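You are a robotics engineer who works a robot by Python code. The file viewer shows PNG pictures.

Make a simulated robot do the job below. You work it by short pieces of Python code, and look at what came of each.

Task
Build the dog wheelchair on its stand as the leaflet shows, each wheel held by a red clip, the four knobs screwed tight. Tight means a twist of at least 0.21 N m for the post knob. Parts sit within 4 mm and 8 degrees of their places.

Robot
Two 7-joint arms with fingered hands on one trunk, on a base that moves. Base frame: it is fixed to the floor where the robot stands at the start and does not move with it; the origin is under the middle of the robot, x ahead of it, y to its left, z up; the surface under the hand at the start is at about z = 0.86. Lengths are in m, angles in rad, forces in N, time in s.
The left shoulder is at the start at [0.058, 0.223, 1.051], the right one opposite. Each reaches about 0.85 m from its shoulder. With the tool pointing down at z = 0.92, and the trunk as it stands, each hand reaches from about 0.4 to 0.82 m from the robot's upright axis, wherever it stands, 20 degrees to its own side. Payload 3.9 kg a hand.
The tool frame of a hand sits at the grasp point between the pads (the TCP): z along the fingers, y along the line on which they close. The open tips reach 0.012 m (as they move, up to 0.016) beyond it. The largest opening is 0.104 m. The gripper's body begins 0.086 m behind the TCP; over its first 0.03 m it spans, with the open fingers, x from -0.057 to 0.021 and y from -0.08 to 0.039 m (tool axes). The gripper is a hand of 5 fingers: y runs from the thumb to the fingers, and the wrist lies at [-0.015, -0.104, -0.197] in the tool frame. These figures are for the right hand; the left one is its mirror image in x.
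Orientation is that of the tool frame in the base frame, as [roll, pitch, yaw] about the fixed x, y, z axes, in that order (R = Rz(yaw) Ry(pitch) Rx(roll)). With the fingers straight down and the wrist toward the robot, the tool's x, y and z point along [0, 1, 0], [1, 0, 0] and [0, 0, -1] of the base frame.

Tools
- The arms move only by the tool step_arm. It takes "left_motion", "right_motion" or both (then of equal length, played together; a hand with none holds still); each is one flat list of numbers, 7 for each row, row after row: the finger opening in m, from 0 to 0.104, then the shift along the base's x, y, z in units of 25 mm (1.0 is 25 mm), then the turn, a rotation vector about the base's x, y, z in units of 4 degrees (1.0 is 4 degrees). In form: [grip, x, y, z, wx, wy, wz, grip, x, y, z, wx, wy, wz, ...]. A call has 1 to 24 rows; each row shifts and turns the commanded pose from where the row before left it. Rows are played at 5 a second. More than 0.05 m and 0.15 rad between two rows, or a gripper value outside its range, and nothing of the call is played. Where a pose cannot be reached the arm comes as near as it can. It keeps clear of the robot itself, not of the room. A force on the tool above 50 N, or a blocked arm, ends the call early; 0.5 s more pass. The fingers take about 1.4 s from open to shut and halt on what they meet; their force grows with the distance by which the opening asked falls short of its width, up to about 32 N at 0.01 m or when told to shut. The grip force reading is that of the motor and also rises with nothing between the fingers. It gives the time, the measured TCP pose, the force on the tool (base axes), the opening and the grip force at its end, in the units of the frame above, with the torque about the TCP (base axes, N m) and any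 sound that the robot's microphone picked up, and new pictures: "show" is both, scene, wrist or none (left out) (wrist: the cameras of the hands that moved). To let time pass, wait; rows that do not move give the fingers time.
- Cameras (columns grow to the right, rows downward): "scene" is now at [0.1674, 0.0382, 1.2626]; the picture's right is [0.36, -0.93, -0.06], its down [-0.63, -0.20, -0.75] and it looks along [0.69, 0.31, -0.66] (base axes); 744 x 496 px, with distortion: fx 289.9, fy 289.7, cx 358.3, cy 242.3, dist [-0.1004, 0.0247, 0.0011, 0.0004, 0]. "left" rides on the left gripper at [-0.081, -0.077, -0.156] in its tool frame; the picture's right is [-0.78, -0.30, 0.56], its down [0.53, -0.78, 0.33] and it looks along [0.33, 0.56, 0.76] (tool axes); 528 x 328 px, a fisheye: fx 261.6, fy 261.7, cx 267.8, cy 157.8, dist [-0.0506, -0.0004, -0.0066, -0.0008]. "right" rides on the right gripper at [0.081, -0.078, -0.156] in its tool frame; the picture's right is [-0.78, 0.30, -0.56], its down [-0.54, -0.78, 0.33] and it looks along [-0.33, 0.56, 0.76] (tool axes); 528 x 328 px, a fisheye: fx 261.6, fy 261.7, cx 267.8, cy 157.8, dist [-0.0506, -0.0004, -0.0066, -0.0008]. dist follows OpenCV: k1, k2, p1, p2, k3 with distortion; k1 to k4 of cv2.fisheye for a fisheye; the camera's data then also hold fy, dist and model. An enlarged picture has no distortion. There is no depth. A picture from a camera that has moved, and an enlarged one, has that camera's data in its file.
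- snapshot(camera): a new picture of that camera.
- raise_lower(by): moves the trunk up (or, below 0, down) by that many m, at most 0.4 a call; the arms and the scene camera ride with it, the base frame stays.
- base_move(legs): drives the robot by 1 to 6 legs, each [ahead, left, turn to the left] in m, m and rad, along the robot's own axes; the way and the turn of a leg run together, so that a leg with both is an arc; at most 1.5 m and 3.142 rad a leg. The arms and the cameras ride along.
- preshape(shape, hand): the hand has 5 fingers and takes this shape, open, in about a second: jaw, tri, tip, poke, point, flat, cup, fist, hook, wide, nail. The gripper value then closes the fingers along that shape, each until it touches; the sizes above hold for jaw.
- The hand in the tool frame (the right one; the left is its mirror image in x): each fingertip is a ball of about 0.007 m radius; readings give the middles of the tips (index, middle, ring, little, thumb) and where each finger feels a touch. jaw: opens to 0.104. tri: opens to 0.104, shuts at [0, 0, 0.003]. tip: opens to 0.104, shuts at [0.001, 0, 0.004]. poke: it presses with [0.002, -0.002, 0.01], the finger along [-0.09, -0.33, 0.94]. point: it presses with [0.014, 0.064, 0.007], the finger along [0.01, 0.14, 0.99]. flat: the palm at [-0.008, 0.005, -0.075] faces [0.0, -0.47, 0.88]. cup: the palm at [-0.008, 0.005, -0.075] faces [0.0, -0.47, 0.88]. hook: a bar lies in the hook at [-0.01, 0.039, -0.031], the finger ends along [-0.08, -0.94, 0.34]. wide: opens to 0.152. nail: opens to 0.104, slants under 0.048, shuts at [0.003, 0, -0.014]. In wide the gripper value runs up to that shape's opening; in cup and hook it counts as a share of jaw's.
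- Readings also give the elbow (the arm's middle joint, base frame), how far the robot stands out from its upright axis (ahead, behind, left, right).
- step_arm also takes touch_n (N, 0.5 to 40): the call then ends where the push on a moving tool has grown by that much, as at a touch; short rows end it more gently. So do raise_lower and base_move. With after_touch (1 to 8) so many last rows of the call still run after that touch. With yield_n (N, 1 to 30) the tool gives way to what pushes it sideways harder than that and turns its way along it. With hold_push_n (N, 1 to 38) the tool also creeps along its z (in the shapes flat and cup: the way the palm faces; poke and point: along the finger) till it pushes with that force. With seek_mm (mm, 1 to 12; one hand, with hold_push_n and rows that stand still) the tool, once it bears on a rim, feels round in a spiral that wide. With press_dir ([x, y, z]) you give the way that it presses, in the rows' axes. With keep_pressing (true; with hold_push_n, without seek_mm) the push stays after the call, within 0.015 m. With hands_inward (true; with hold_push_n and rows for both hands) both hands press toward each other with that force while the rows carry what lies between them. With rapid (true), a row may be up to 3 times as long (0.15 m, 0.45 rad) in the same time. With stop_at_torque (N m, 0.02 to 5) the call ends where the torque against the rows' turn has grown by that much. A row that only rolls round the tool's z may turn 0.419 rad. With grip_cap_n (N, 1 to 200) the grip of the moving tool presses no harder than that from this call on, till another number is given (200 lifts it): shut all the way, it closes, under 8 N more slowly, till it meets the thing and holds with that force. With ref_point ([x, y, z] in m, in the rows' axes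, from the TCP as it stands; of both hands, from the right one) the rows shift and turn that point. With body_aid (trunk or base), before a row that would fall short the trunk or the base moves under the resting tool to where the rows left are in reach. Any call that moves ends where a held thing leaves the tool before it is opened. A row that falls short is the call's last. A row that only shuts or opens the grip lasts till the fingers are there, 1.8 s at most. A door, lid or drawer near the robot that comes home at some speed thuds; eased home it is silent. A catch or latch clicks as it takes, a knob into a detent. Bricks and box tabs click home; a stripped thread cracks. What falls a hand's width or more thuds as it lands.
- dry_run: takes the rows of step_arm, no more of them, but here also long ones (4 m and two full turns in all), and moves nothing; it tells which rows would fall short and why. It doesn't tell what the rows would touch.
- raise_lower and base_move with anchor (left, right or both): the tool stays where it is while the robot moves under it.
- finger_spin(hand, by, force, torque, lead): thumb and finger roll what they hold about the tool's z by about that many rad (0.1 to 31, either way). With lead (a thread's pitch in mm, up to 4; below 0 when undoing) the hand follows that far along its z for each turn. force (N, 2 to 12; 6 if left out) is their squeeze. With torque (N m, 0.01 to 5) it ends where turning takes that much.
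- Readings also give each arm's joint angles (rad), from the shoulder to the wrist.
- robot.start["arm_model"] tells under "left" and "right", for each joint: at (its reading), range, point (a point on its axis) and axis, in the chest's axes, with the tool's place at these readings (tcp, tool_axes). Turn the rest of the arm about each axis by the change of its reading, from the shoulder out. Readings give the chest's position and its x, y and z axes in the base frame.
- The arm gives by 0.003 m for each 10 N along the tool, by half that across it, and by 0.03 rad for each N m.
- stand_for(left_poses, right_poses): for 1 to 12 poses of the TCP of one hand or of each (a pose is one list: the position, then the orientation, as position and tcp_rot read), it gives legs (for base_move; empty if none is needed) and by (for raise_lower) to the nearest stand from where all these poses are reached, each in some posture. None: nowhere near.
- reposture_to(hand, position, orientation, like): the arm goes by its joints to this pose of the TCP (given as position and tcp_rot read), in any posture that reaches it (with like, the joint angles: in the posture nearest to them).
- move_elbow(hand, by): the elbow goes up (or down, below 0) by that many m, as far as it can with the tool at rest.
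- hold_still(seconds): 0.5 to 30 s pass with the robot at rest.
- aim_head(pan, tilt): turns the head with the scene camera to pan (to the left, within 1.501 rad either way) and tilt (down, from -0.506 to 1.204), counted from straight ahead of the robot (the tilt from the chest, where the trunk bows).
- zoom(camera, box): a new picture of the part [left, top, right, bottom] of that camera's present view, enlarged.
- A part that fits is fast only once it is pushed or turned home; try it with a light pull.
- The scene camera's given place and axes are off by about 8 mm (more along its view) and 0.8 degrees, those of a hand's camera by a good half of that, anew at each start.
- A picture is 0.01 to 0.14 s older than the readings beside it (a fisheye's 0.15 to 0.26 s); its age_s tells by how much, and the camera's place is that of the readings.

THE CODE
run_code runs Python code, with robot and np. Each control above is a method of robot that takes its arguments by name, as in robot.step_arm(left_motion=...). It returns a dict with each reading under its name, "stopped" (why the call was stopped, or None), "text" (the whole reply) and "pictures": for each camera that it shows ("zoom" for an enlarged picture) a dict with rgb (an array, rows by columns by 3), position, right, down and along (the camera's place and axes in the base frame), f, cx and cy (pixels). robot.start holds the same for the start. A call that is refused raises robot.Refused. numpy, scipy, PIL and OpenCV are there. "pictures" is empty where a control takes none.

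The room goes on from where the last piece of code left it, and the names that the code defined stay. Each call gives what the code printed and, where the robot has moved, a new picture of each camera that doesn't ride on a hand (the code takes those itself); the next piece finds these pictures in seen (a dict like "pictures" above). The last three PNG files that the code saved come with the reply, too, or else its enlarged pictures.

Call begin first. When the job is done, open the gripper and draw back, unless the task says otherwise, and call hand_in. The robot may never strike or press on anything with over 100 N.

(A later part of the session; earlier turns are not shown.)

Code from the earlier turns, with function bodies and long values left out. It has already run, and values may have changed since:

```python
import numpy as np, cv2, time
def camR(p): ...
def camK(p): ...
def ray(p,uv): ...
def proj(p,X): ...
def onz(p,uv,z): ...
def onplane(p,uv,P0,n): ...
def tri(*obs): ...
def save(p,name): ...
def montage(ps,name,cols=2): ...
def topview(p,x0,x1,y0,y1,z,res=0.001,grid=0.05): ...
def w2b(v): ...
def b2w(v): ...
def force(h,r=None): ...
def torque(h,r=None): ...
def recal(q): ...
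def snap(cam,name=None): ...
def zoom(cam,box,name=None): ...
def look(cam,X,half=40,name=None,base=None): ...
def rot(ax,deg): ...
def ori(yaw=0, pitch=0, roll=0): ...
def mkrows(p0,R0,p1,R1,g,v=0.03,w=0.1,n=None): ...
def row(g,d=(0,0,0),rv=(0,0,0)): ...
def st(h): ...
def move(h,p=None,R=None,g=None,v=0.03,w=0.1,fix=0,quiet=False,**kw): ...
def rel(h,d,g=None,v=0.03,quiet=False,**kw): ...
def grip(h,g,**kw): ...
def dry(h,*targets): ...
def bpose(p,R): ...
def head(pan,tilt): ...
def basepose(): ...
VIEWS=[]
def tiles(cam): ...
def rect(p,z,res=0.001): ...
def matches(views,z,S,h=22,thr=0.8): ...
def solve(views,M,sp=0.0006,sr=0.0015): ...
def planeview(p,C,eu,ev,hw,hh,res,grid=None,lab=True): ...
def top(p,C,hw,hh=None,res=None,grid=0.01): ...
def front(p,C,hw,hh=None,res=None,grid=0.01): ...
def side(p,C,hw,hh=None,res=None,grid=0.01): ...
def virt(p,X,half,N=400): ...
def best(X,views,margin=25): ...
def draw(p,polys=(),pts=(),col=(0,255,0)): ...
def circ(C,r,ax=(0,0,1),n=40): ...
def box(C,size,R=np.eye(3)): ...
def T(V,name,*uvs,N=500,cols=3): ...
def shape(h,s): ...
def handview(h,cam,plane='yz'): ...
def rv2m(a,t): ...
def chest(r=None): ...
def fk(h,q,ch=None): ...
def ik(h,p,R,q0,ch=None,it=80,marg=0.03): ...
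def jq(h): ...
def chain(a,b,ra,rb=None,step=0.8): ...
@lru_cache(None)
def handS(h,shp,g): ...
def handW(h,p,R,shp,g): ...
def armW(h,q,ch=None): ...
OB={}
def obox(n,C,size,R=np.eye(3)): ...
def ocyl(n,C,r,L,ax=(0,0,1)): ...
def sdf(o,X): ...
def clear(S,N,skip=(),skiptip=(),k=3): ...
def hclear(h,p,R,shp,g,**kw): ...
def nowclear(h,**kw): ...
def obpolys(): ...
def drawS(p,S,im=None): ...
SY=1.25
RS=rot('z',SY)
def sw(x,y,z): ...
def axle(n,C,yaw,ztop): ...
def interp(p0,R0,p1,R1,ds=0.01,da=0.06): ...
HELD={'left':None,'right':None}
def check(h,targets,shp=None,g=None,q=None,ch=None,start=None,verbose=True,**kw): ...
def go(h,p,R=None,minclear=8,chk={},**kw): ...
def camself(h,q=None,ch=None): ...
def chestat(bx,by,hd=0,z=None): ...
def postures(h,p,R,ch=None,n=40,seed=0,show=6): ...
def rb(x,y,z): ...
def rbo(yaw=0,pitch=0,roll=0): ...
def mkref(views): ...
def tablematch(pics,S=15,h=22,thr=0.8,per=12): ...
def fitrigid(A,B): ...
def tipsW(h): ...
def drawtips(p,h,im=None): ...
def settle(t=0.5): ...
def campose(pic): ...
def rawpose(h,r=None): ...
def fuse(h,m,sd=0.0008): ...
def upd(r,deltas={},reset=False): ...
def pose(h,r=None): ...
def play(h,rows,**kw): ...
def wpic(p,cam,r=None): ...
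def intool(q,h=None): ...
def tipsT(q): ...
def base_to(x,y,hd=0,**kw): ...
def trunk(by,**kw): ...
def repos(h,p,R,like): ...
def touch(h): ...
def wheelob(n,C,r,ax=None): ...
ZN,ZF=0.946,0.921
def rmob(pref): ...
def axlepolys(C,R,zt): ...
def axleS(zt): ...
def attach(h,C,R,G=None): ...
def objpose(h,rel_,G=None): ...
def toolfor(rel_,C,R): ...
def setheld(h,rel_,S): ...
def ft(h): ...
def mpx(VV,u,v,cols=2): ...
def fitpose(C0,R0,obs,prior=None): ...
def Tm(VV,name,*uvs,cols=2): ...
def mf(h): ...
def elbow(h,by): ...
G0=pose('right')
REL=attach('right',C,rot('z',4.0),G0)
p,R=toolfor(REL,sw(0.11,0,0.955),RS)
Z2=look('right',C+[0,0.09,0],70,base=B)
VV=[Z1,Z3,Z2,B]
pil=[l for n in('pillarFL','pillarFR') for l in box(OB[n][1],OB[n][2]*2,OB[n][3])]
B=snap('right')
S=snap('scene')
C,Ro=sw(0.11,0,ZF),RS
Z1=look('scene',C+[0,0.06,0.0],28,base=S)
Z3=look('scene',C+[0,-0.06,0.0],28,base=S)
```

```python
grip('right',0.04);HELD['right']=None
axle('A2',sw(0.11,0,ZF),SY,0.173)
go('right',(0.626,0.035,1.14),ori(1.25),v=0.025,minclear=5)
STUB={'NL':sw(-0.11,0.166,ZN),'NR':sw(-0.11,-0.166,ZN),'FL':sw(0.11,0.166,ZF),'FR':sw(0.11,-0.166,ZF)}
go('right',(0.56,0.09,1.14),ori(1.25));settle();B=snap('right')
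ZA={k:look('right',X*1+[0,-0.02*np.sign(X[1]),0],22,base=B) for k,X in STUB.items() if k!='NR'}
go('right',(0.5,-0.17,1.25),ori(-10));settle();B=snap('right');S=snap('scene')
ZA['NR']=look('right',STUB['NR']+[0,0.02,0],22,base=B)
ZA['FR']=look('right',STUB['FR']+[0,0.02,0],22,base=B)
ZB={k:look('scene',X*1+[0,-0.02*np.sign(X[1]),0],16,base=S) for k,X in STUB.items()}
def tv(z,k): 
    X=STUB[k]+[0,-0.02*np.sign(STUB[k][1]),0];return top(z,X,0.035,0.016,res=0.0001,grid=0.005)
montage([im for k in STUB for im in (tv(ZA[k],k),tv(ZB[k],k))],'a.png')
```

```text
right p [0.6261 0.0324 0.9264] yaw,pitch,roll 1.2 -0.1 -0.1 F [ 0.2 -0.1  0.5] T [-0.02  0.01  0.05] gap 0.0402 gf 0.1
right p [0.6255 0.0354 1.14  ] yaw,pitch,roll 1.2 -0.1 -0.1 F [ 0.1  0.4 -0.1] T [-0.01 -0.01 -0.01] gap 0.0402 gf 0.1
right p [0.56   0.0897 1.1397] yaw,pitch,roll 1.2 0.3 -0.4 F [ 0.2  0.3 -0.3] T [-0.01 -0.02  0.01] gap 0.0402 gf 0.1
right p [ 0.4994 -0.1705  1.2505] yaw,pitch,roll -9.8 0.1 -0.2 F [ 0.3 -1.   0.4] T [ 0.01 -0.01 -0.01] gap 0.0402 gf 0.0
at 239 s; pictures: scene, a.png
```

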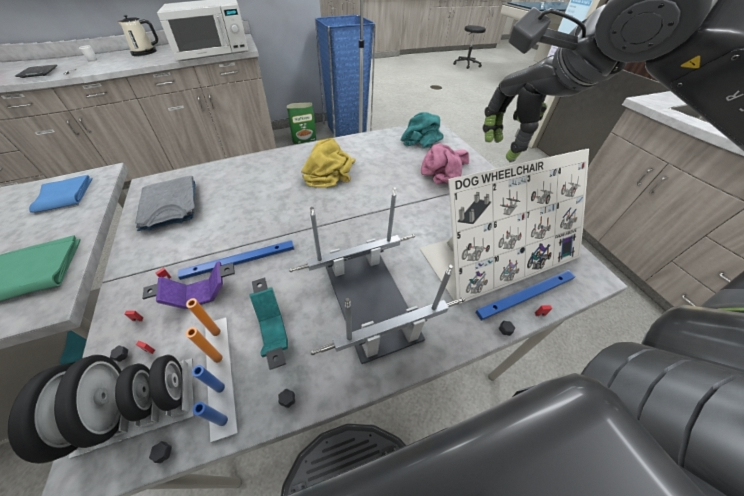

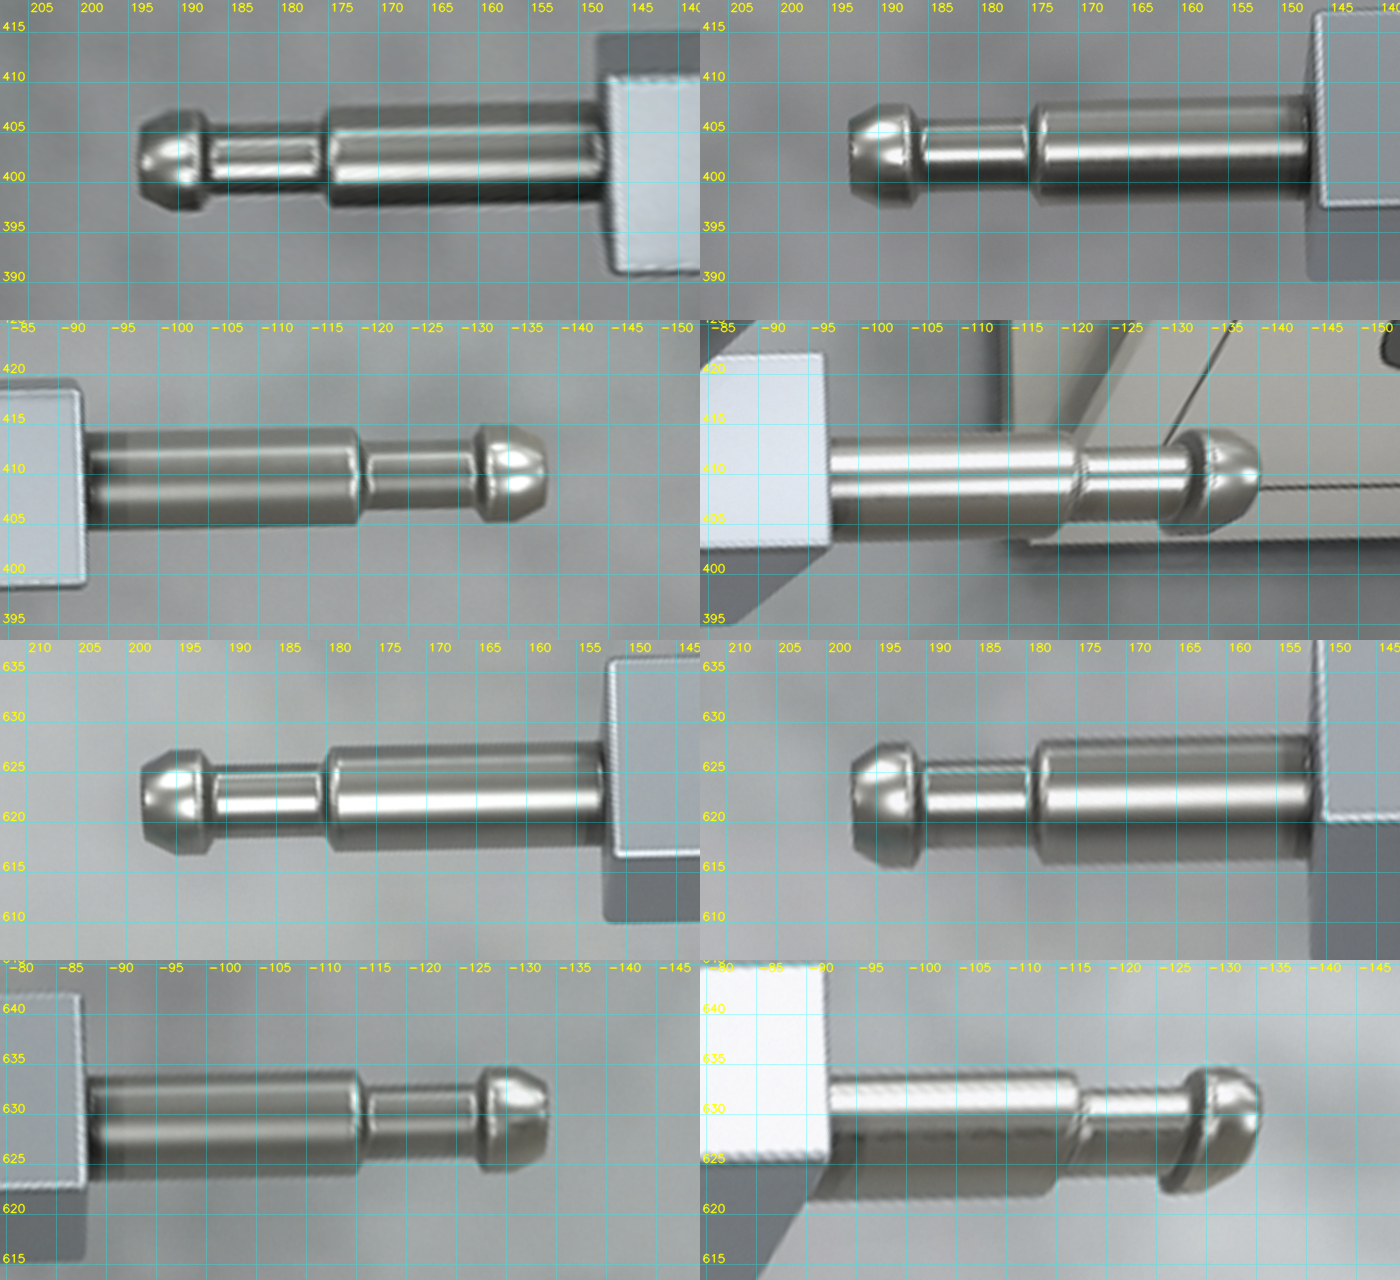

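```python
WH={'NL':(-0.11,ZN,0.075,1),'NR':(-0.11,ZN,0.075,-1),'FL':(0.11,ZF,0.05,1),'FR':(0.11,ZF,0.05,-1)}
OB_now=dict(OB)
for nm,(sx,z,r,s) in WH.items():
    h='left';yaw=-90
    print(nm)
    for ang in (-30,-20,-10,0,10,20,30):
        res=[]
        for tilt in range(-60,61,10):
            if abs(ang-tilt)>50: continue
            R=RS@rot('y',tilt)@ori(yaw);w=[]
            for yy,g in((0.182,0.022),(0.16,0.022),(0.135,0.022),(0.135,0.034)):
                p=sw(sx,s*yy,z)+RS@rot('y',ang)@np.array([0,0,r-0.009])-R@np.array([0,0,0.003])
                w.append(hclear(h,p,R,'tri',g,k=1)[0])
            res.append((min(w),tilt))
        res.sort(key=lambda t:-t[0][0]+0.1*abs(t[1]));print('  ',ang,res[:4])
    wheelob('w'+nm,sw(sx,s*0.134,z),r)
OB.clear();OB.update(OB_now)
```

```text
NL
   -30 [((22, 'A1postL', 'tipF'), -60), ((21, 'A1postL', 'tipF'), -50), ((20, 'A1postL', 'tipF'), -40), ((14, 'A1postL', 'curl'), -30)]
   -20 [((14, 'A1postL', 'tipF'), -60), ((13, 'A1postL', 'tipF'), -50), ((11, 'A1postL', 'tipF'), -40), ((7, 'A1postL', 'curl'), -30)]
   -10 [((5, 'A1postL', 'tipF'), -60), ((4, 'A1postL', 'tipF'), -50), ((3, 'A1postL', 'tipF'), -40), ((1, 'A1postL', 'finger'), -30)]
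   0 [((-5, 'A1postL', 'finger'), 0), ((-2, 'A1postL', 'finger'), -50), ((-2, 'A1postL', 'finger'), 50), ((-4, 'A1postL', 'finger'), -40)]
   10 [((3, 'A1postL', 'tipF'), 40), ((4, 'A1postL', 'tipF'), 50), ((5, 'A1postL', 'tipF'), 60), ((1, 'A1postL', 'finger'), 30)]
   20 [((13, 'A1postL', 'tipF'), 50), ((14, 'A1postL', 'tipF'), 60), ((11, 'A1postL', 'tipF'), 40), ((8, 'A1postL', 'finger'), 20)]
   30 [((20, 'A1postL', 'tipF'), 40), ((21, 'A1postL', 'tipF'), 50), ((22, 'A1postL', 'tipF'), 60), ((17, 'A1postL', 'tipF'), 20)]
NR
   -30 [((26, 'A1postR', 'tipT'), -30), ((26, 'A1postR', 'tipT'), -40), ((26, 'A1postR', 'tipT'), -50), ((26, 'A1postR', 'tipT'), -60)]
   -20 [((18, 'A1postR', 'tipT'), -30), ((17, 'A1postR', 'thumb'), -20), ((18, 'A1postR', 'tipT'), -40), ((18, 'A1postR', 'tipT'), -50)]
   -10 [((11, 'A1postR', 'tipT'), -40), ((10, 'A1postR', 'thumb'), -30), ((11, 'A1postR', 'tipT'), -50), ((11, 'A1postR', 'tipT'), -60)]
   0 [((4, 'A1postR', 'thumb'), -50), ((3, 'A1postR', 'thumb'), -40), ((1, 'A1postR', 'thumb'), -30), ((0, 'A1postR', 'thumb'), -20)]
   10 [((10, 'A1postR', 'thumb'), 40), ((8, 'A1postR', 'thumb'), 30), ((6, 'A1postR', 'thumb'), 20), ((0, 'A1postR', 'thumb'), 10)]
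   20 [((18, 'A1postR', 'tipT'), 30), ((15, 'A1postR', 'thumb'), 20), ((10, 'A1postR', 'thumb'), 10), ((2, 'A1postR', 'thumb'), 0)]
   30 [((25, 'A1postR', 'thumb'), 20), ((21, 'A1postR', 'thumb'), 10), ((11, 'A1postR', 'thumb'), 0), ((9, 'leaf', 'palm'), 30)]
FL
   -30 [((12, 'A2postL', 'tipF'), -60), ((11, 'A2postL', 'tipF'), -50), ((9, 'A2postL', 'tipF'), -40), ((6, 'A2postL', 'curl'), -30)]
   -20 [((7, 'A2postL', 'tipF'), -60), ((6, 'A2postL', 'tipF'), -50), ((4, 'A2postL', 'tipF'), -40), ((3, 'A2postL', 'curl'), -30)]
   -10 [((3, 'A2postL', 'tipF'), -60), ((2, 'A2postL', 'tipF'), -50), ((0, 'A2postL', 'finger'), -40), ((-2, 'A2postL', 'finger'), -30)]
   0 [((-5, 'A2postL', 'finger'), 0), ((-2, 'A2postL', 'finger'), -50), ((-2, 'A2postL', 'finger'), 50), ((-4, 'A2postL', 'finger'), -40)]
   10 [((2, 'A2postL', 'tipF'), 50), ((3, 'A2postL', 'tipF'), 60), ((0, 'A2postL', 'finger'), 40), ((-2, 'A2postL', 'finger'), 30)]
   20 [((5, 'A2postL', 'tipF'), 40), ((6, 'A2postL', 'tipF'), 50), ((7, 'A2postL', 'tipF'), 60), ((3, 'A2postL', 'finger'), 30)]
   30 [((13, 'A2postL', 'tipF'), 60), ((11, 'A2postL', 'tipF'), 50), ((8, 'A2postL', 'tipF'), 30), ((9, 'A2postL', 'tipF'), 40)]
FR
   -30 [((-1, 'A2postR', 'palm'), -20), ((-5, 'leaf', 'palm'), -30), ((-10, 'A2postR', 'palm'), 20), ((-11, 'leaf', 'palm'), -40)]
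   -20 [((-2, 'leaf', 'palm'), -30), ((-7, 'A2postR', 'palm'), -20), ((-7, 'A2postR', 'thumb'), 30), ((-7, 'leaf', 'palm'), -40)]
   -10 [((2, 'leaf', 'palm'), -30), ((-3, 'A2postR', 'thumb'), 30), ((-2, 'A2postR', 'thumb'), 40), ((-3, 'leaf', 'palm'), -40)]
   0 [((2, 'leaf', 'palm'), -40), ((2, 'A2postR', 'thumb'), 40), ((3, 'A2postR', 'thumb'), 50), ((0, 'A2postR', 'palm'), -30)]
   10 [((7, 'A2postR', 'thumb'), 40), ((8, 'A2postR', 'thumb'), 50), ((9, 'A2postR', 'tipT'), 60), ((5, 'A2postR', 'thumb'), 30)]
   20 [((12, 'A2postR', 'tipT'), 40), ((10, 'A2postR', 'thumb'), 30), ((12, 'A2postR', 'tipT'), 50), ((8, 'A2postR', 'thumb'), 20)]
   30 [((16, 'A2postR', 'thumb'), 30), ((14, 'A2postR', 'thumb'), 20), ((16, 'A2postR', 'tipT'), 40), ((16, 'A2postR', 'tipT'), 50)]
at 239 s; pictures: none, as the robot has not moved
```

```python
go('right',rb(0.33,-0.36,1.32),rbo(0))
for b in[(-0.05,0.5,0),(-0.05,0.55,-15),(-0.03,0.6,-30),(-0.08,0.7,-30)]:
    ch=chestat(*b,z=1.2);print(b)
    postures('left',(0.441,0.635,1.01),ori(-90),ch,show=3)
for b in[(-0.05,0.1,0),(-0.05,0.15,-15),(-0.03,0.2,-30),(-0.08,0.3,-30)]:
    ch=chestat(*b,z=1.2);print(b)
    postures('left',(0.403,0.2,1.015),ori(-90),ch,show=3)
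```

```text
right p [ 0.4598 -0.1556  1.3196] yaw,pitch,roll 0.6 -0.1 -0.2 F [-0.8  0.6 -0.1] T [-0.02  0.03 -0.01] gap 0.0402 gf 0.0
(-0.05, 0.5, 0)
   (174, 'whB2', 'fore') 33 [0.22 0.9  1.29] [ 1.96  0.64 -2.19  1.45 -0.56  0.93  1.92]
   (174, 'whB2', 'fore') 32 [0.22 0.91 1.28] [ 1.9   0.67 -2.09  1.45 -0.66  0.96  1.98]
   (174, 'whB2', 'fore') 29 [0.22 0.92 1.22] [ 1.66  0.73 -1.7   1.45 -0.96  1.11  2.15]
(-0.05, 0.55, -15)
   (174, 'whB2', 'fore') 43 [0.26 0.9  1.38] [-0.78  2.49  0.36  1.72 -0.1   0.65  1.7 ]
   (174, 'whB2', 'fore') 43 [0.26 0.9  1.38] [-0.78  2.49  0.36  1.72 -0.1   0.65  1.7 ]
   (173, 'whB2', 'fore') 43 [0.26 0.92 1.35] [-0.85  2.38  0.51  1.72  2.78 -0.68 -1.24]
(-0.03, 0.6, -30)
   (174, 'whB2', 'fore') 48 [0.32 0.96 1.36] [-0.51  2.17  0.2   2.01 -0.61  0.53  2.21]
   (174, 'whB2', 'fore') 48 [0.32 0.96 1.36] [-0.51  2.18  0.2   2.01 -0.6   0.52  2.2 ]
   (174, 'whB2', 'fore') 48 [0.32 1.   1.28] [-0.77  1.91  0.65  2.01  2.08 -0.76 -0.59]
(-0.08, 0.7, -30)
   (174, 'whB2', 'fore') 48 [0.33 0.99 1.31] [ 2.14  0.86 -2.36  1.71 -0.83  0.64  2.48]
   (174, 'whB2', 'fore') 48 [0.31 0.95 1.37] [-0.81  2.48  0.41  1.71 -0.26  0.5   2.06]
   (174, 'whB2', 'fore') 48 [0.33 1.   1.3 ] [-1.04  2.26  0.84  1.71  2.25 -0.66 -0.62]
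(-0.05, 0.1, 0)
   (178, 'A1postL', 'fore') 41 [0.21 0.5  1.31] [ 2.01  0.64 -2.19  1.64 -0.62  0.82  2.07]
   (178, 'A1postL', 'fore') 40 [0.21 0.51 1.29] [ 1.95  0.68 -2.08  1.64 -0.73  0.86  2.14]
   (178, 'A1postL', 'fore') 39 [0.21 0.52 1.24] [ 1.74  0.74 -1.79  1.64 -0.97  0.99  2.29]
(-0.05, 0.15, -15)
   (178, 'A1postL', 'fore') 47 [0.26 0.55 1.31] [ 2.15  0.88 -2.31  1.87 -0.82  0.69  2.35]
   (178, 'A1postL', 'fore') 47 [0.25 0.5  1.38] [-0.76  2.48  0.44  1.87 -0.25  0.54  1.91]
   (178, 'A1postL', 'fore') 47 [0.25 0.5  1.38] [-0.76  2.48  0.45  1.87 -0.27  0.54  1.92]
(-0.03, 0.2, -30)
   (178, 'A1postL', 'fore') 48 [0.32 0.55 1.36] [-0.55  2.21  0.31  2.13 -0.81  0.44  2.51]
   (178, 'A1postL', 'fore') 48 [0.31 0.52 1.4 ] [-0.49  2.36  0.17  2.13 -0.39  0.35  2.14]
   (178, 'A1postL', 'fore') 48 [0.33 0.58 1.3 ] [-0.73  2.02  0.61  2.13  2.01 -0.63 -0.38]
(-0.08, 0.3, -30)
   (178, 'A1postL', 'fore') 48 [0.33 0.57 1.32] [ 2.15  0.79 -2.33  1.81 -0.95  0.57  2.7 ]
   (101, 'whB1', 'upper') 48 [0.34 0.59 1.15] [ 1.29  0.9  -1.17  1.8   1.57 -1.15 -0.2 ]
   (178, 'A1postL', 'fore') 48 [0.32 0.55 1.36] [-0.85  2.48  0.56  1.81 -0.58  0.44  2.43]
at 240 s; pictures: scene
```

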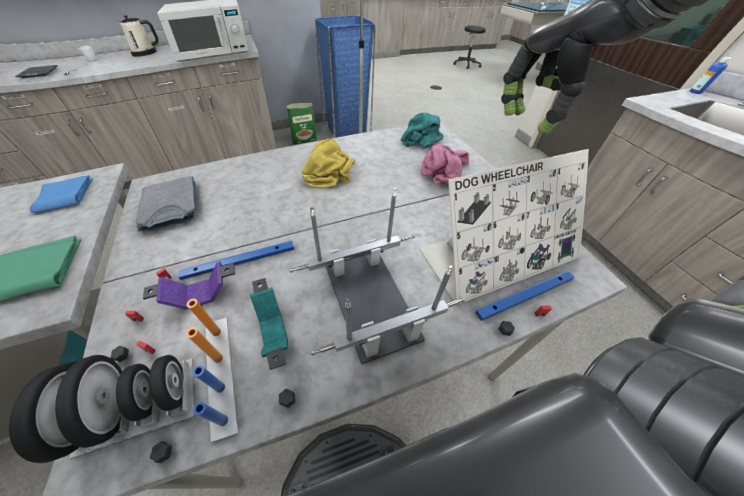

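```python
base_to(-0.05,0.55,-20)
trunk(-0.07)
S=head(0.4,0.75);settle();S=snap('scene')
Z1=look('scene',(0.441,0.6,0.94),50,base=S);Z2=look('scene',(0.441,0.5,0.92),40,base=S)
go('left',(0.441,0.635,1.12),ori(-88));print(jq('left'),camself('left'));settle();B=snap('left')
Z3=look('left',(0.441,0.61,0.96),75,base=B)
VV=[Z1,Z2,Z3,B];montage(VV,'a.png')
```

```text
base [-0.0527  0.5602] -20.0 None
trunk [-0.0743  0.5644  1.2055] [-0.319, 0.072] None
left p [0.4425 0.6344 1.119 ] yaw,pitch,roll -88.2 0.0 -0.1 F [ 0.9  0.6 -0.1] T [ 0.01  0.01 -0.05] gap 0.0427 gf 0.0
[ 1.133  0.888 -0.529  1.766  1.686 -1.693 -0.408] 38
at 250 s; pictures: scene, a.png
```

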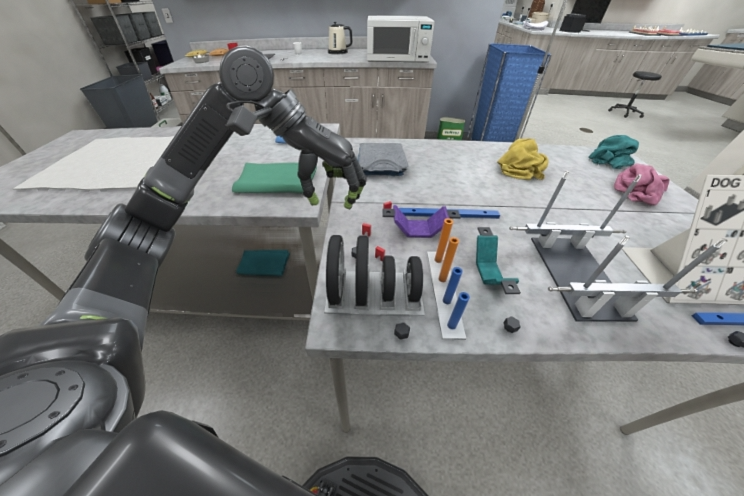

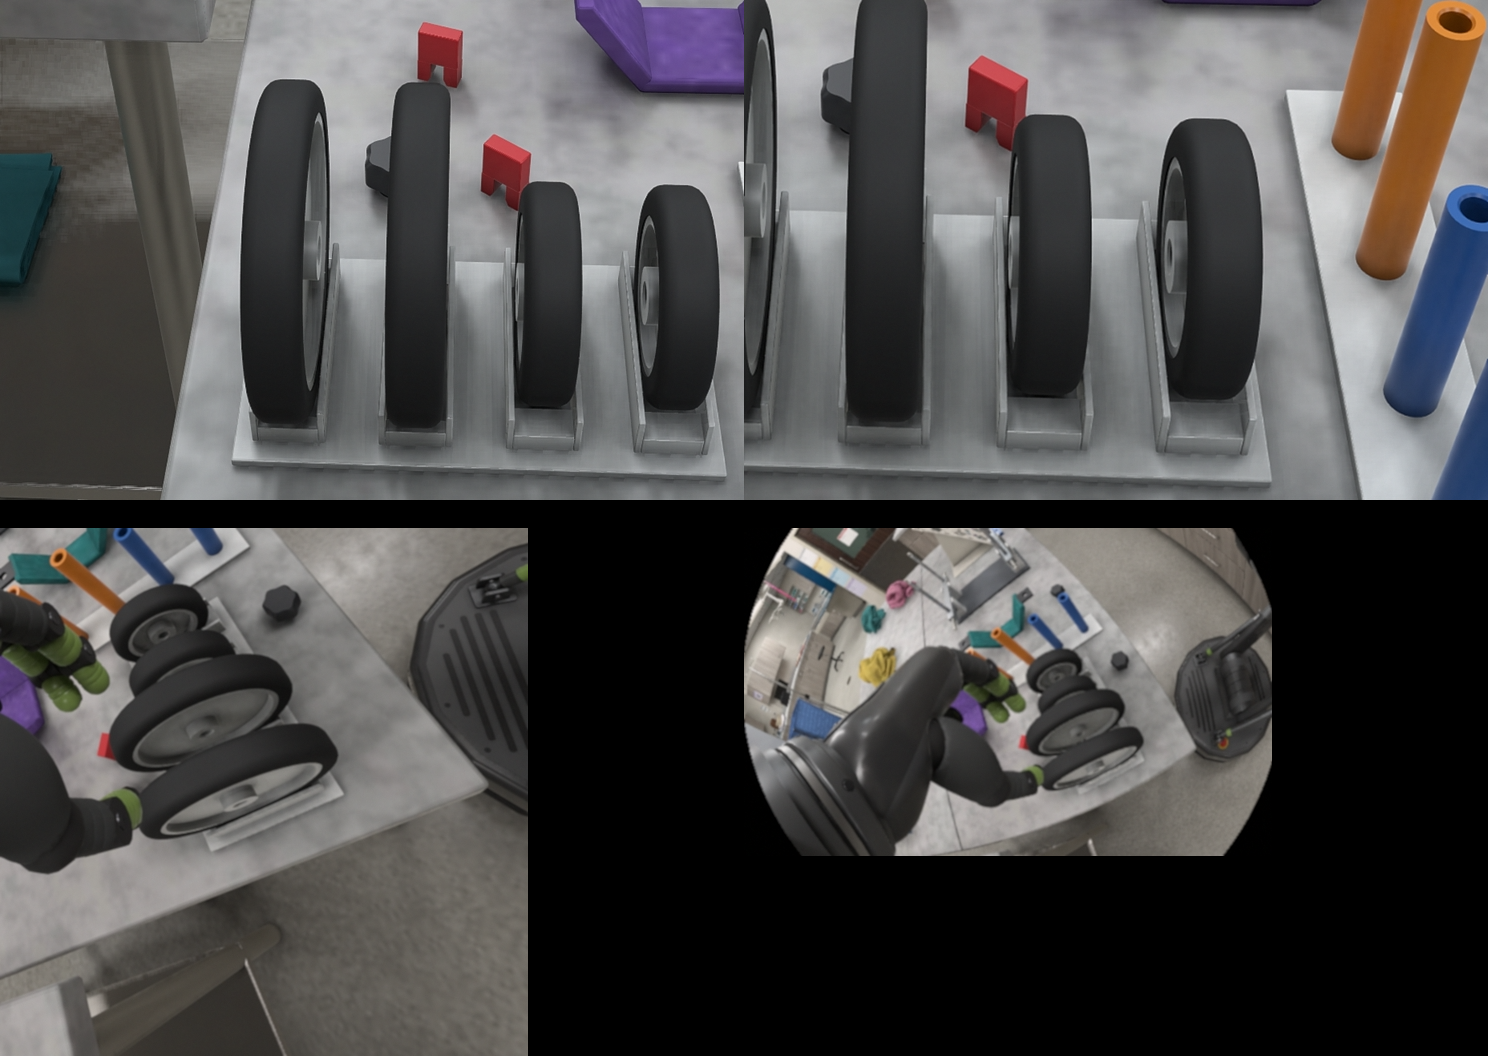

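```python
Z4=look('left',(0.441,0.635,0.94),50,base=B)
a=front(Z1,(0.441,0.58,0.94),0.085,0.1,res=0.0004,grid=0.01)
b=front(Z2,(0.441,0.5,0.92),0.085,0.1,res=0.0004,grid=0.01)
c=side(Z4,(0.441,0.645,0.94),0.085,0.1,res=0.0004,grid=0.01)
pz=best((0.441,0.567,0.94),VIEWS)
d=side(pz[4],(0.441,0.5675,0.94),0.085,0.1,res=0.0004,grid=0.01)
e=side(pz[4],(0.441,0.454,0.92),0.085,0.1,res=0.0004,grid=0.01)
montage([a,b,c,d,e],'a.png',3)
```

```text
at 250 s; pictures: a.png
```

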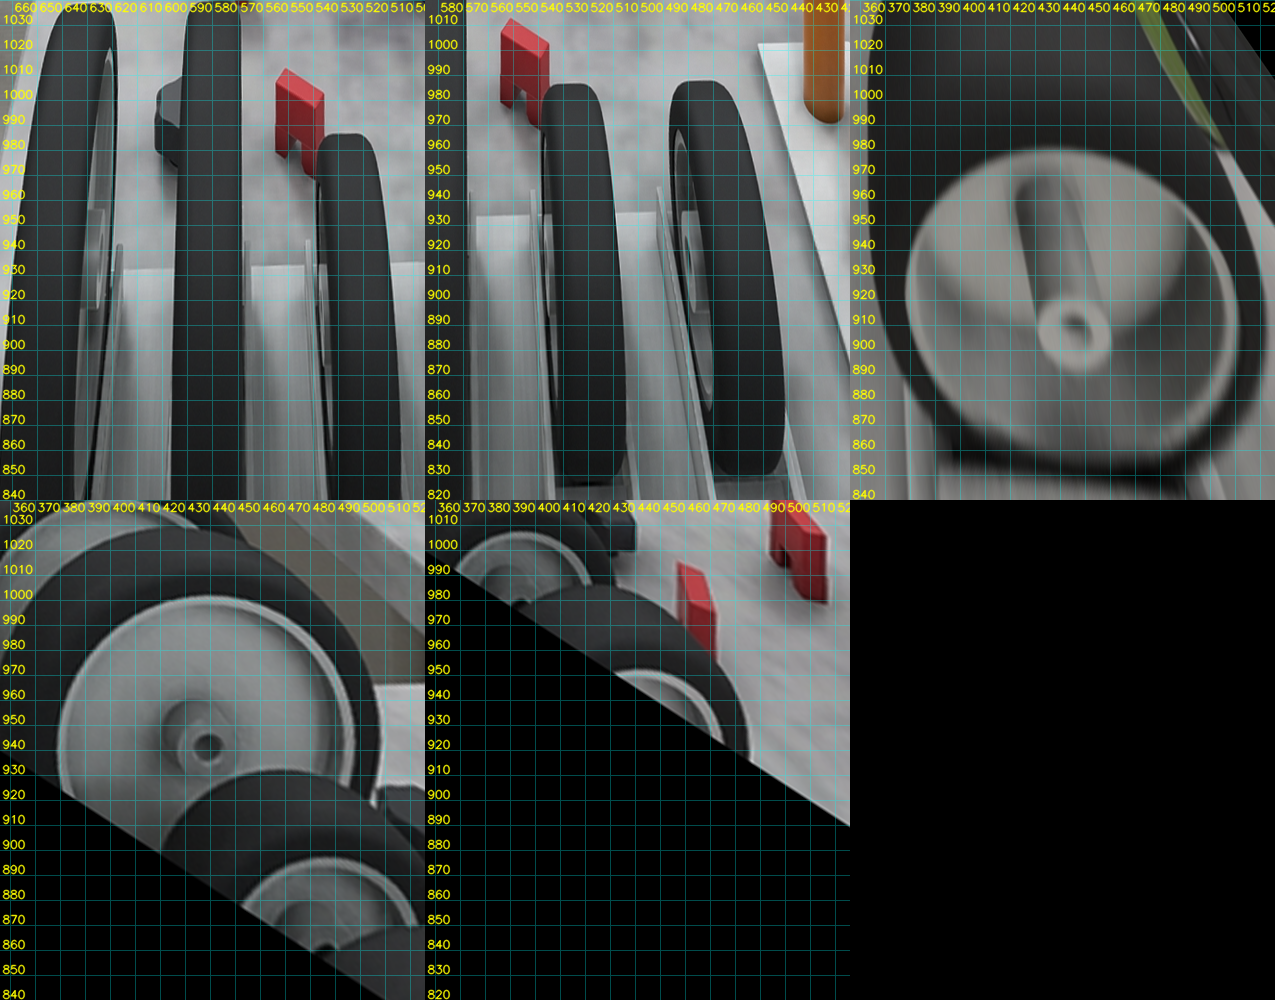

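```python
def wheelpolys(C,R,r,sides=(1,-1)):
    a=R[:,1];C=np.array(C);L=[]
    for s in sides: L+=[circ(C+s*0.0105*a,r-0.015,a,60),circ(C+s*0.013*a,0.012,a),circ(C+s*0.013*a,0.0055,a)]
    return L+[circ(C,r,a,60)]
WP={'B2':((0.438,0.638,0.941),0.075),'B1':((0.439,0.583,0.941),0.075),'S2':((0.440,0.526,0.916),0.05),'S1':((0.4415,0.469,0.916),0.05)}
def allw(side): return [l for k,(c,r) in WP.items() for l in wheelpolys(c,RS,r,(side,))]
montage([draw(Z1,allw(-1)),draw(Z2,allw(1)),draw(Z4,allw(1)),draw(virt(pz[3],(0.44,0.55,0.93),0.12,520),allw(-1))],'a.png')
```

```text
at 250 s; pictures: a.png
```

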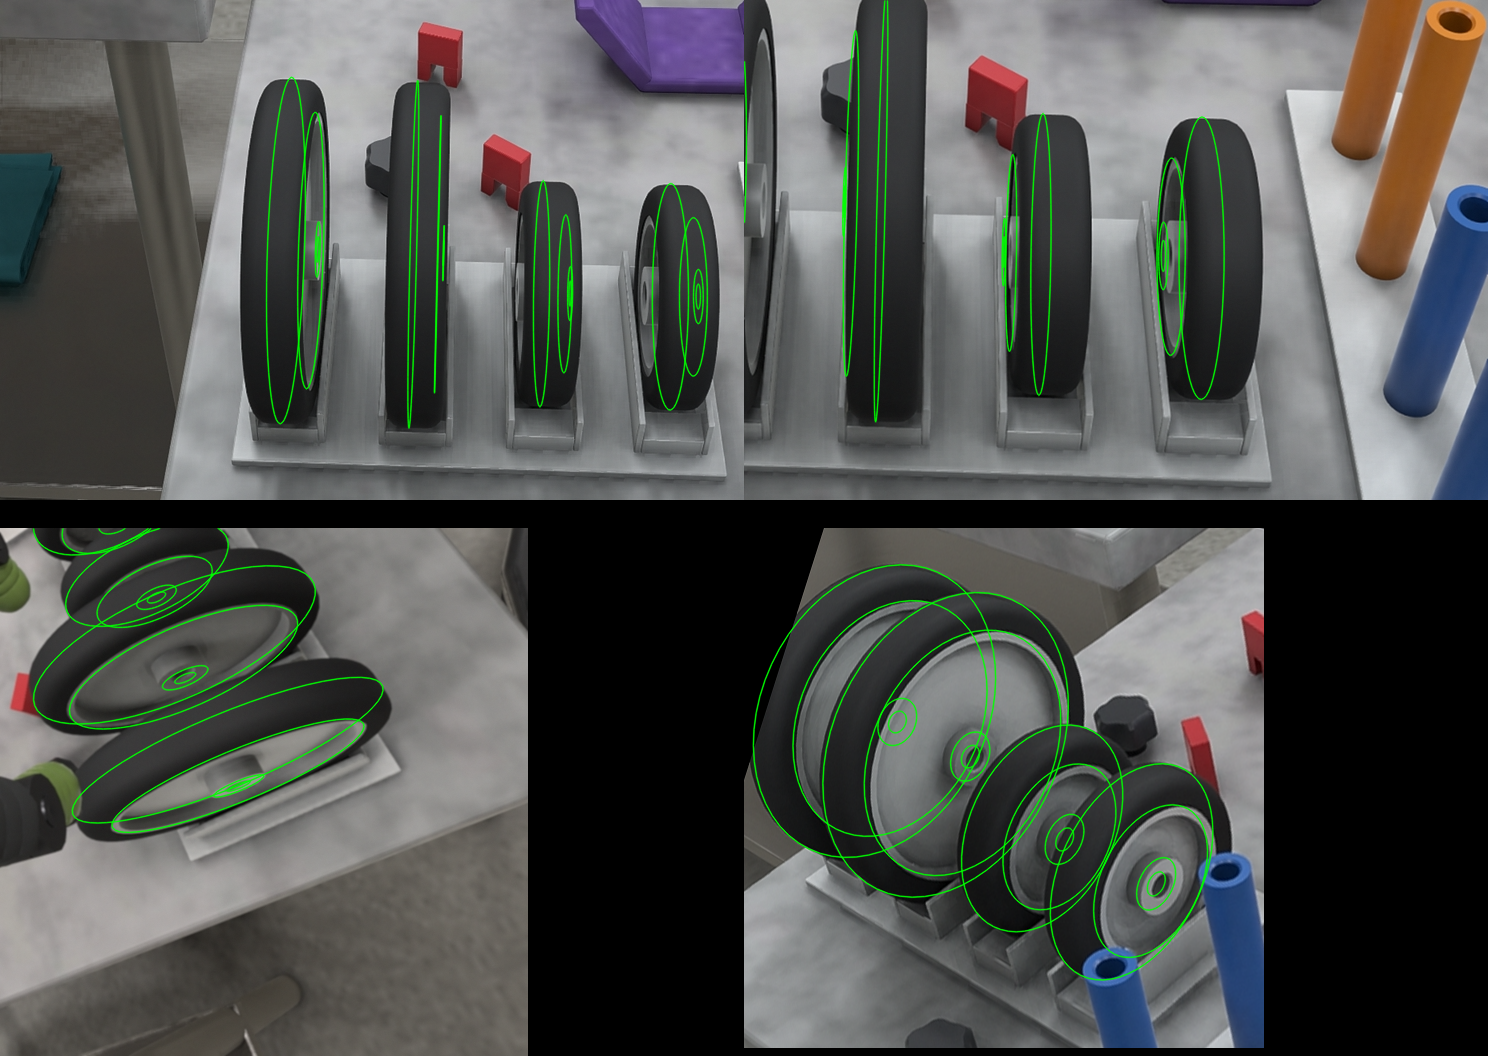

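```python
WP={'B2':((0.438,0.6368,0.941),0.075),'B1':((0.439,0.5805,0.941),0.075),'S2':((0.440,0.5235,0.916),0.05),'S1':((0.4415,0.466,0.916),0.05)}
for k,(c,r) in WP.items(): ocyl('wh'+k,c,r,0.024,RS[:,1])
def wheelS(r):
    t=np.linspace(0,2*np.pi,48,endpoint=False);return np.r_[np.c_[(r-0.011)*np.cos(t),0*t,(r-0.011)*np.sin(t),np.full(48,0.012)],[[0,0,0,0.013]]]
def pickwheel(k,ang=0,tilt=0,cap=15):
    c,r=WP[k];c=np.array(c);R=RS@rot('y',tilt)@ori(-90)
    p=c+RS@rot('y',ang)@np.array([0,0,r-0.010])-R@np.array([0,0,0.0035])
    print('clear',hclear('left',p,R,'tri',0.036,skip=('wh'+k,)))
    go('left',p+[0,0,0.05],R,g=0.037)
    move('left',p+[0,0,0.025],R,v=0.015,quiet=True)
    r_=move('left',p,R,v=0.006,touch_n=4)
    assert not r_['stopped']
    grip('left',0.0,grip_cap_n=cap);ft('left');touch('left')
    G0=pose('left');REL=attach('left',c,RS,G0);setheld('left',REL,wheelS(r));del OB['wh'+k]
    rel('left',(0,0,0.035),v=0.007);ft('left')
    return REL
REL=pickwheel('B2')
settle();print(mf('left'));B=snap('left');S=snap('scene');C,Ro=objpose('left',REL)
Z1=look('scene',C,45,base=S);Z2=look('left',C,75,base=B)
montage([draw(Z1,wheelpolys(C,Ro,0.075,(-1,))),draw(Z2,wheelpolys(C,Ro,0.075,(1,)))],'a.png')
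```

```text
clear [(2, 'whB1', 'finger'), (76, 'whS2', 'tipF'), (127, 'whS1', 'finger')]
left p [0.438  0.6364 1.0592] yaw,pitch,roll -88.5 -0.0 -0.1 F [ 0.4 -0.2  0.3] T [0.02 0.   0.  ] gap 0.0382 gf 0.0
left p [0.4379 0.6365 1.0099] yaw,pitch,roll -88.5 0.0 0.0 F [1.4 0.2 0.5] T [-0.01 -0.03  0.01] gap 0.0376 gf 0.1
left p [0.4379 0.6362 1.0102] yaw,pitch,roll -88.5 0.0 0.1 F [-0.2 -0.6  1.1] T [-0.02 -0.03  0.  ] gap 0.0172 gf 14.9
t 256.0 I [-8.8 14.5  4.2] M [ 9.2 14.4  4.2] T [  0.2 -18.7   2.1] gf 14.9 F [-0.2 -0.6  1.1]
left touch ['left_touch: [[-0.0093, 0.0105, 0.0032], [0.0092, 0.0095, 0.0045], -, -, [0.0, -0.0139, 0.0026]]'] tips [[-0.0088, 0.0145, 0.0042], [0.0092, 0.0144, 0.0042], [0.0002, -0.0187, 0.0021]]
left p [0.4376 0.6363 1.0453] yaw,pitch,roll -88.5 0.0 0.0 F [ 0.8 -0.1 -2.3] T [-0.01 -0.05  0.  ] gap 0.0171 gf 14.5
t 257.4 I [-8.8 14.5  4.2] M [ 9.2 14.4  4.2] T [  0.2 -18.7   2.1] gf 14.5 F [ 0.8 -0.1 -2.3]
[ 0.45  0.   -1.67]
at 258 s; pictures: scene, a.png
```

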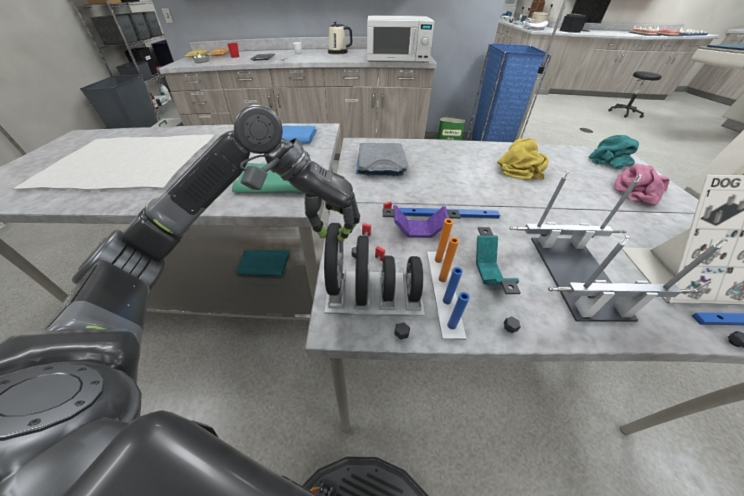

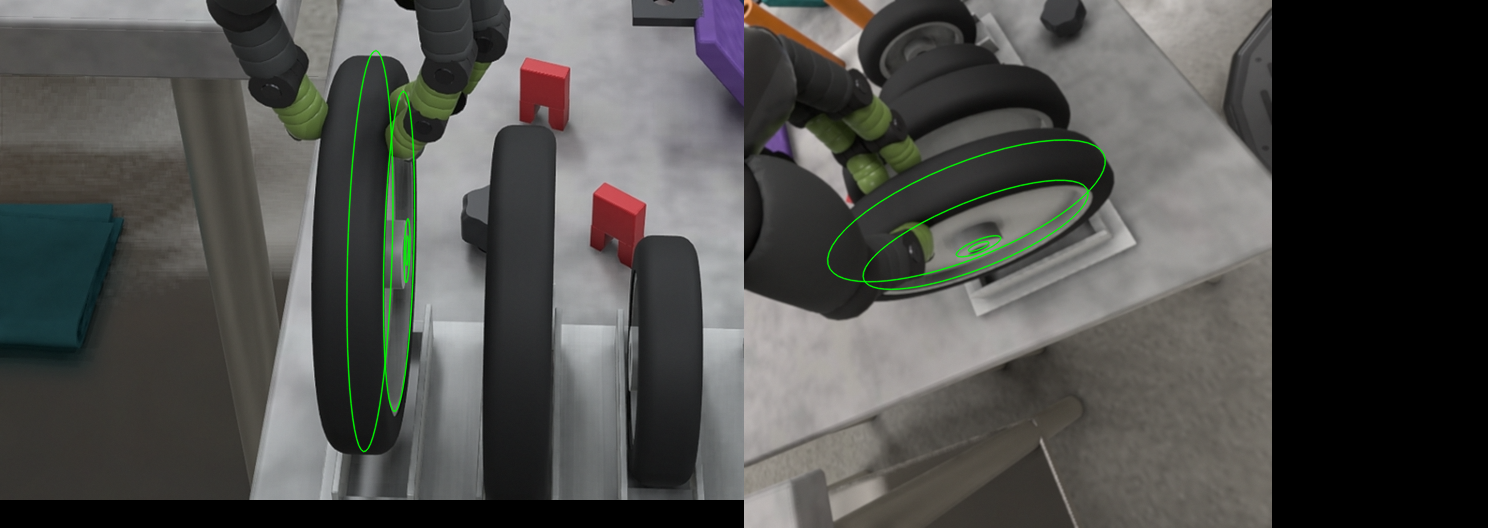

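```python
go('left',(0.42,0.6368,1.19),None,v=0.025,minclear=1)
base_to(-0.06,0.12,-20)
S=head(0.45,0.7);settle();S=snap('scene');ft('left')
X=(0.54,0.27,0.89);ps=best(X,VIEWS);print([(p['cam'],p['position']) for p in ps])
V=[virt(p,X,0.13,500) for p in ps]
montage(V[:6],'a.png',3)
X=(0.66,0.47,0.89);ps=best(X,VIEWS);print([(p['cam'],p['position']) for p in ps])
V2=[virt(p,X,0.14,500) for p in ps]
montage(V2[:6],'b.png',3)
```

```text
left p [0.4199 0.6362 1.19  ] yaw,pitch,roll -88.5 -0.1 0.0 F [ 0.6  0.3 -2.5] T [-0.01 -0.02 -0.04] gap 0.0171 gf 14.9
base [-0.051   0.1328] -19.3 None
t 264.4 I [-8.3 14.3  3.8] M [ 9.2 13.8  3.7] T [  1.5 -18.5   2.9] gf 14.9 F [ 0.1  0.1 -2.4]
[('scene', array([0.0823, 0.0279, 1.3785])), ('left', array([0.3079, 0.3557, 1.4913])), ('right', array([0.3639, 0.091 , 1.41  ])), ('right', array([0.4776, 0.1249, 1.3417])), ('right', array([0.4761, 0.058 , 1.3495])), ('right', array([0.5304, 0.0487, 1.4012])), ('left', array([0.4733, 0.3377, 1.3522])), ('left', array([0.4694, 0.3458, 1.3399])), ('left', array([0.4377, 0.371 , 1.3246])), ('scene', array([0.0948, 0.0037, 1.3909])), ('scene', array([0.0731, 0.0591, 1.3915])), ('scene', array([0.0726, 0.0244, 1.368 ]))]
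[('scene', array([0.0823, 0.0279, 1.3785])), ('left', array([0.3079, 0.3557, 1.4913])), ('right', array([0.3639, 0.091 , 1.41  ])), ('right', array([0.4761, 0.058 , 1.3495])), ('right', array([0.5304, 0.0487, 1.4012])), ('left', array([0.4733, 0.3377, 1.3522])), ('left', array([0.4694, 0.3458, 1.3399])), ('left', array([0.574 , 0.2681, 1.3399])), ('scene', array([0.0948, 0.0037, 1.3909])), ('scene', array([0.0731, 0.0591, 1.3915])), ('scene', array([0.0726, 0.0244, 1.368 ]))]
at 264 s; pictures: scene, a.png, b.png
```

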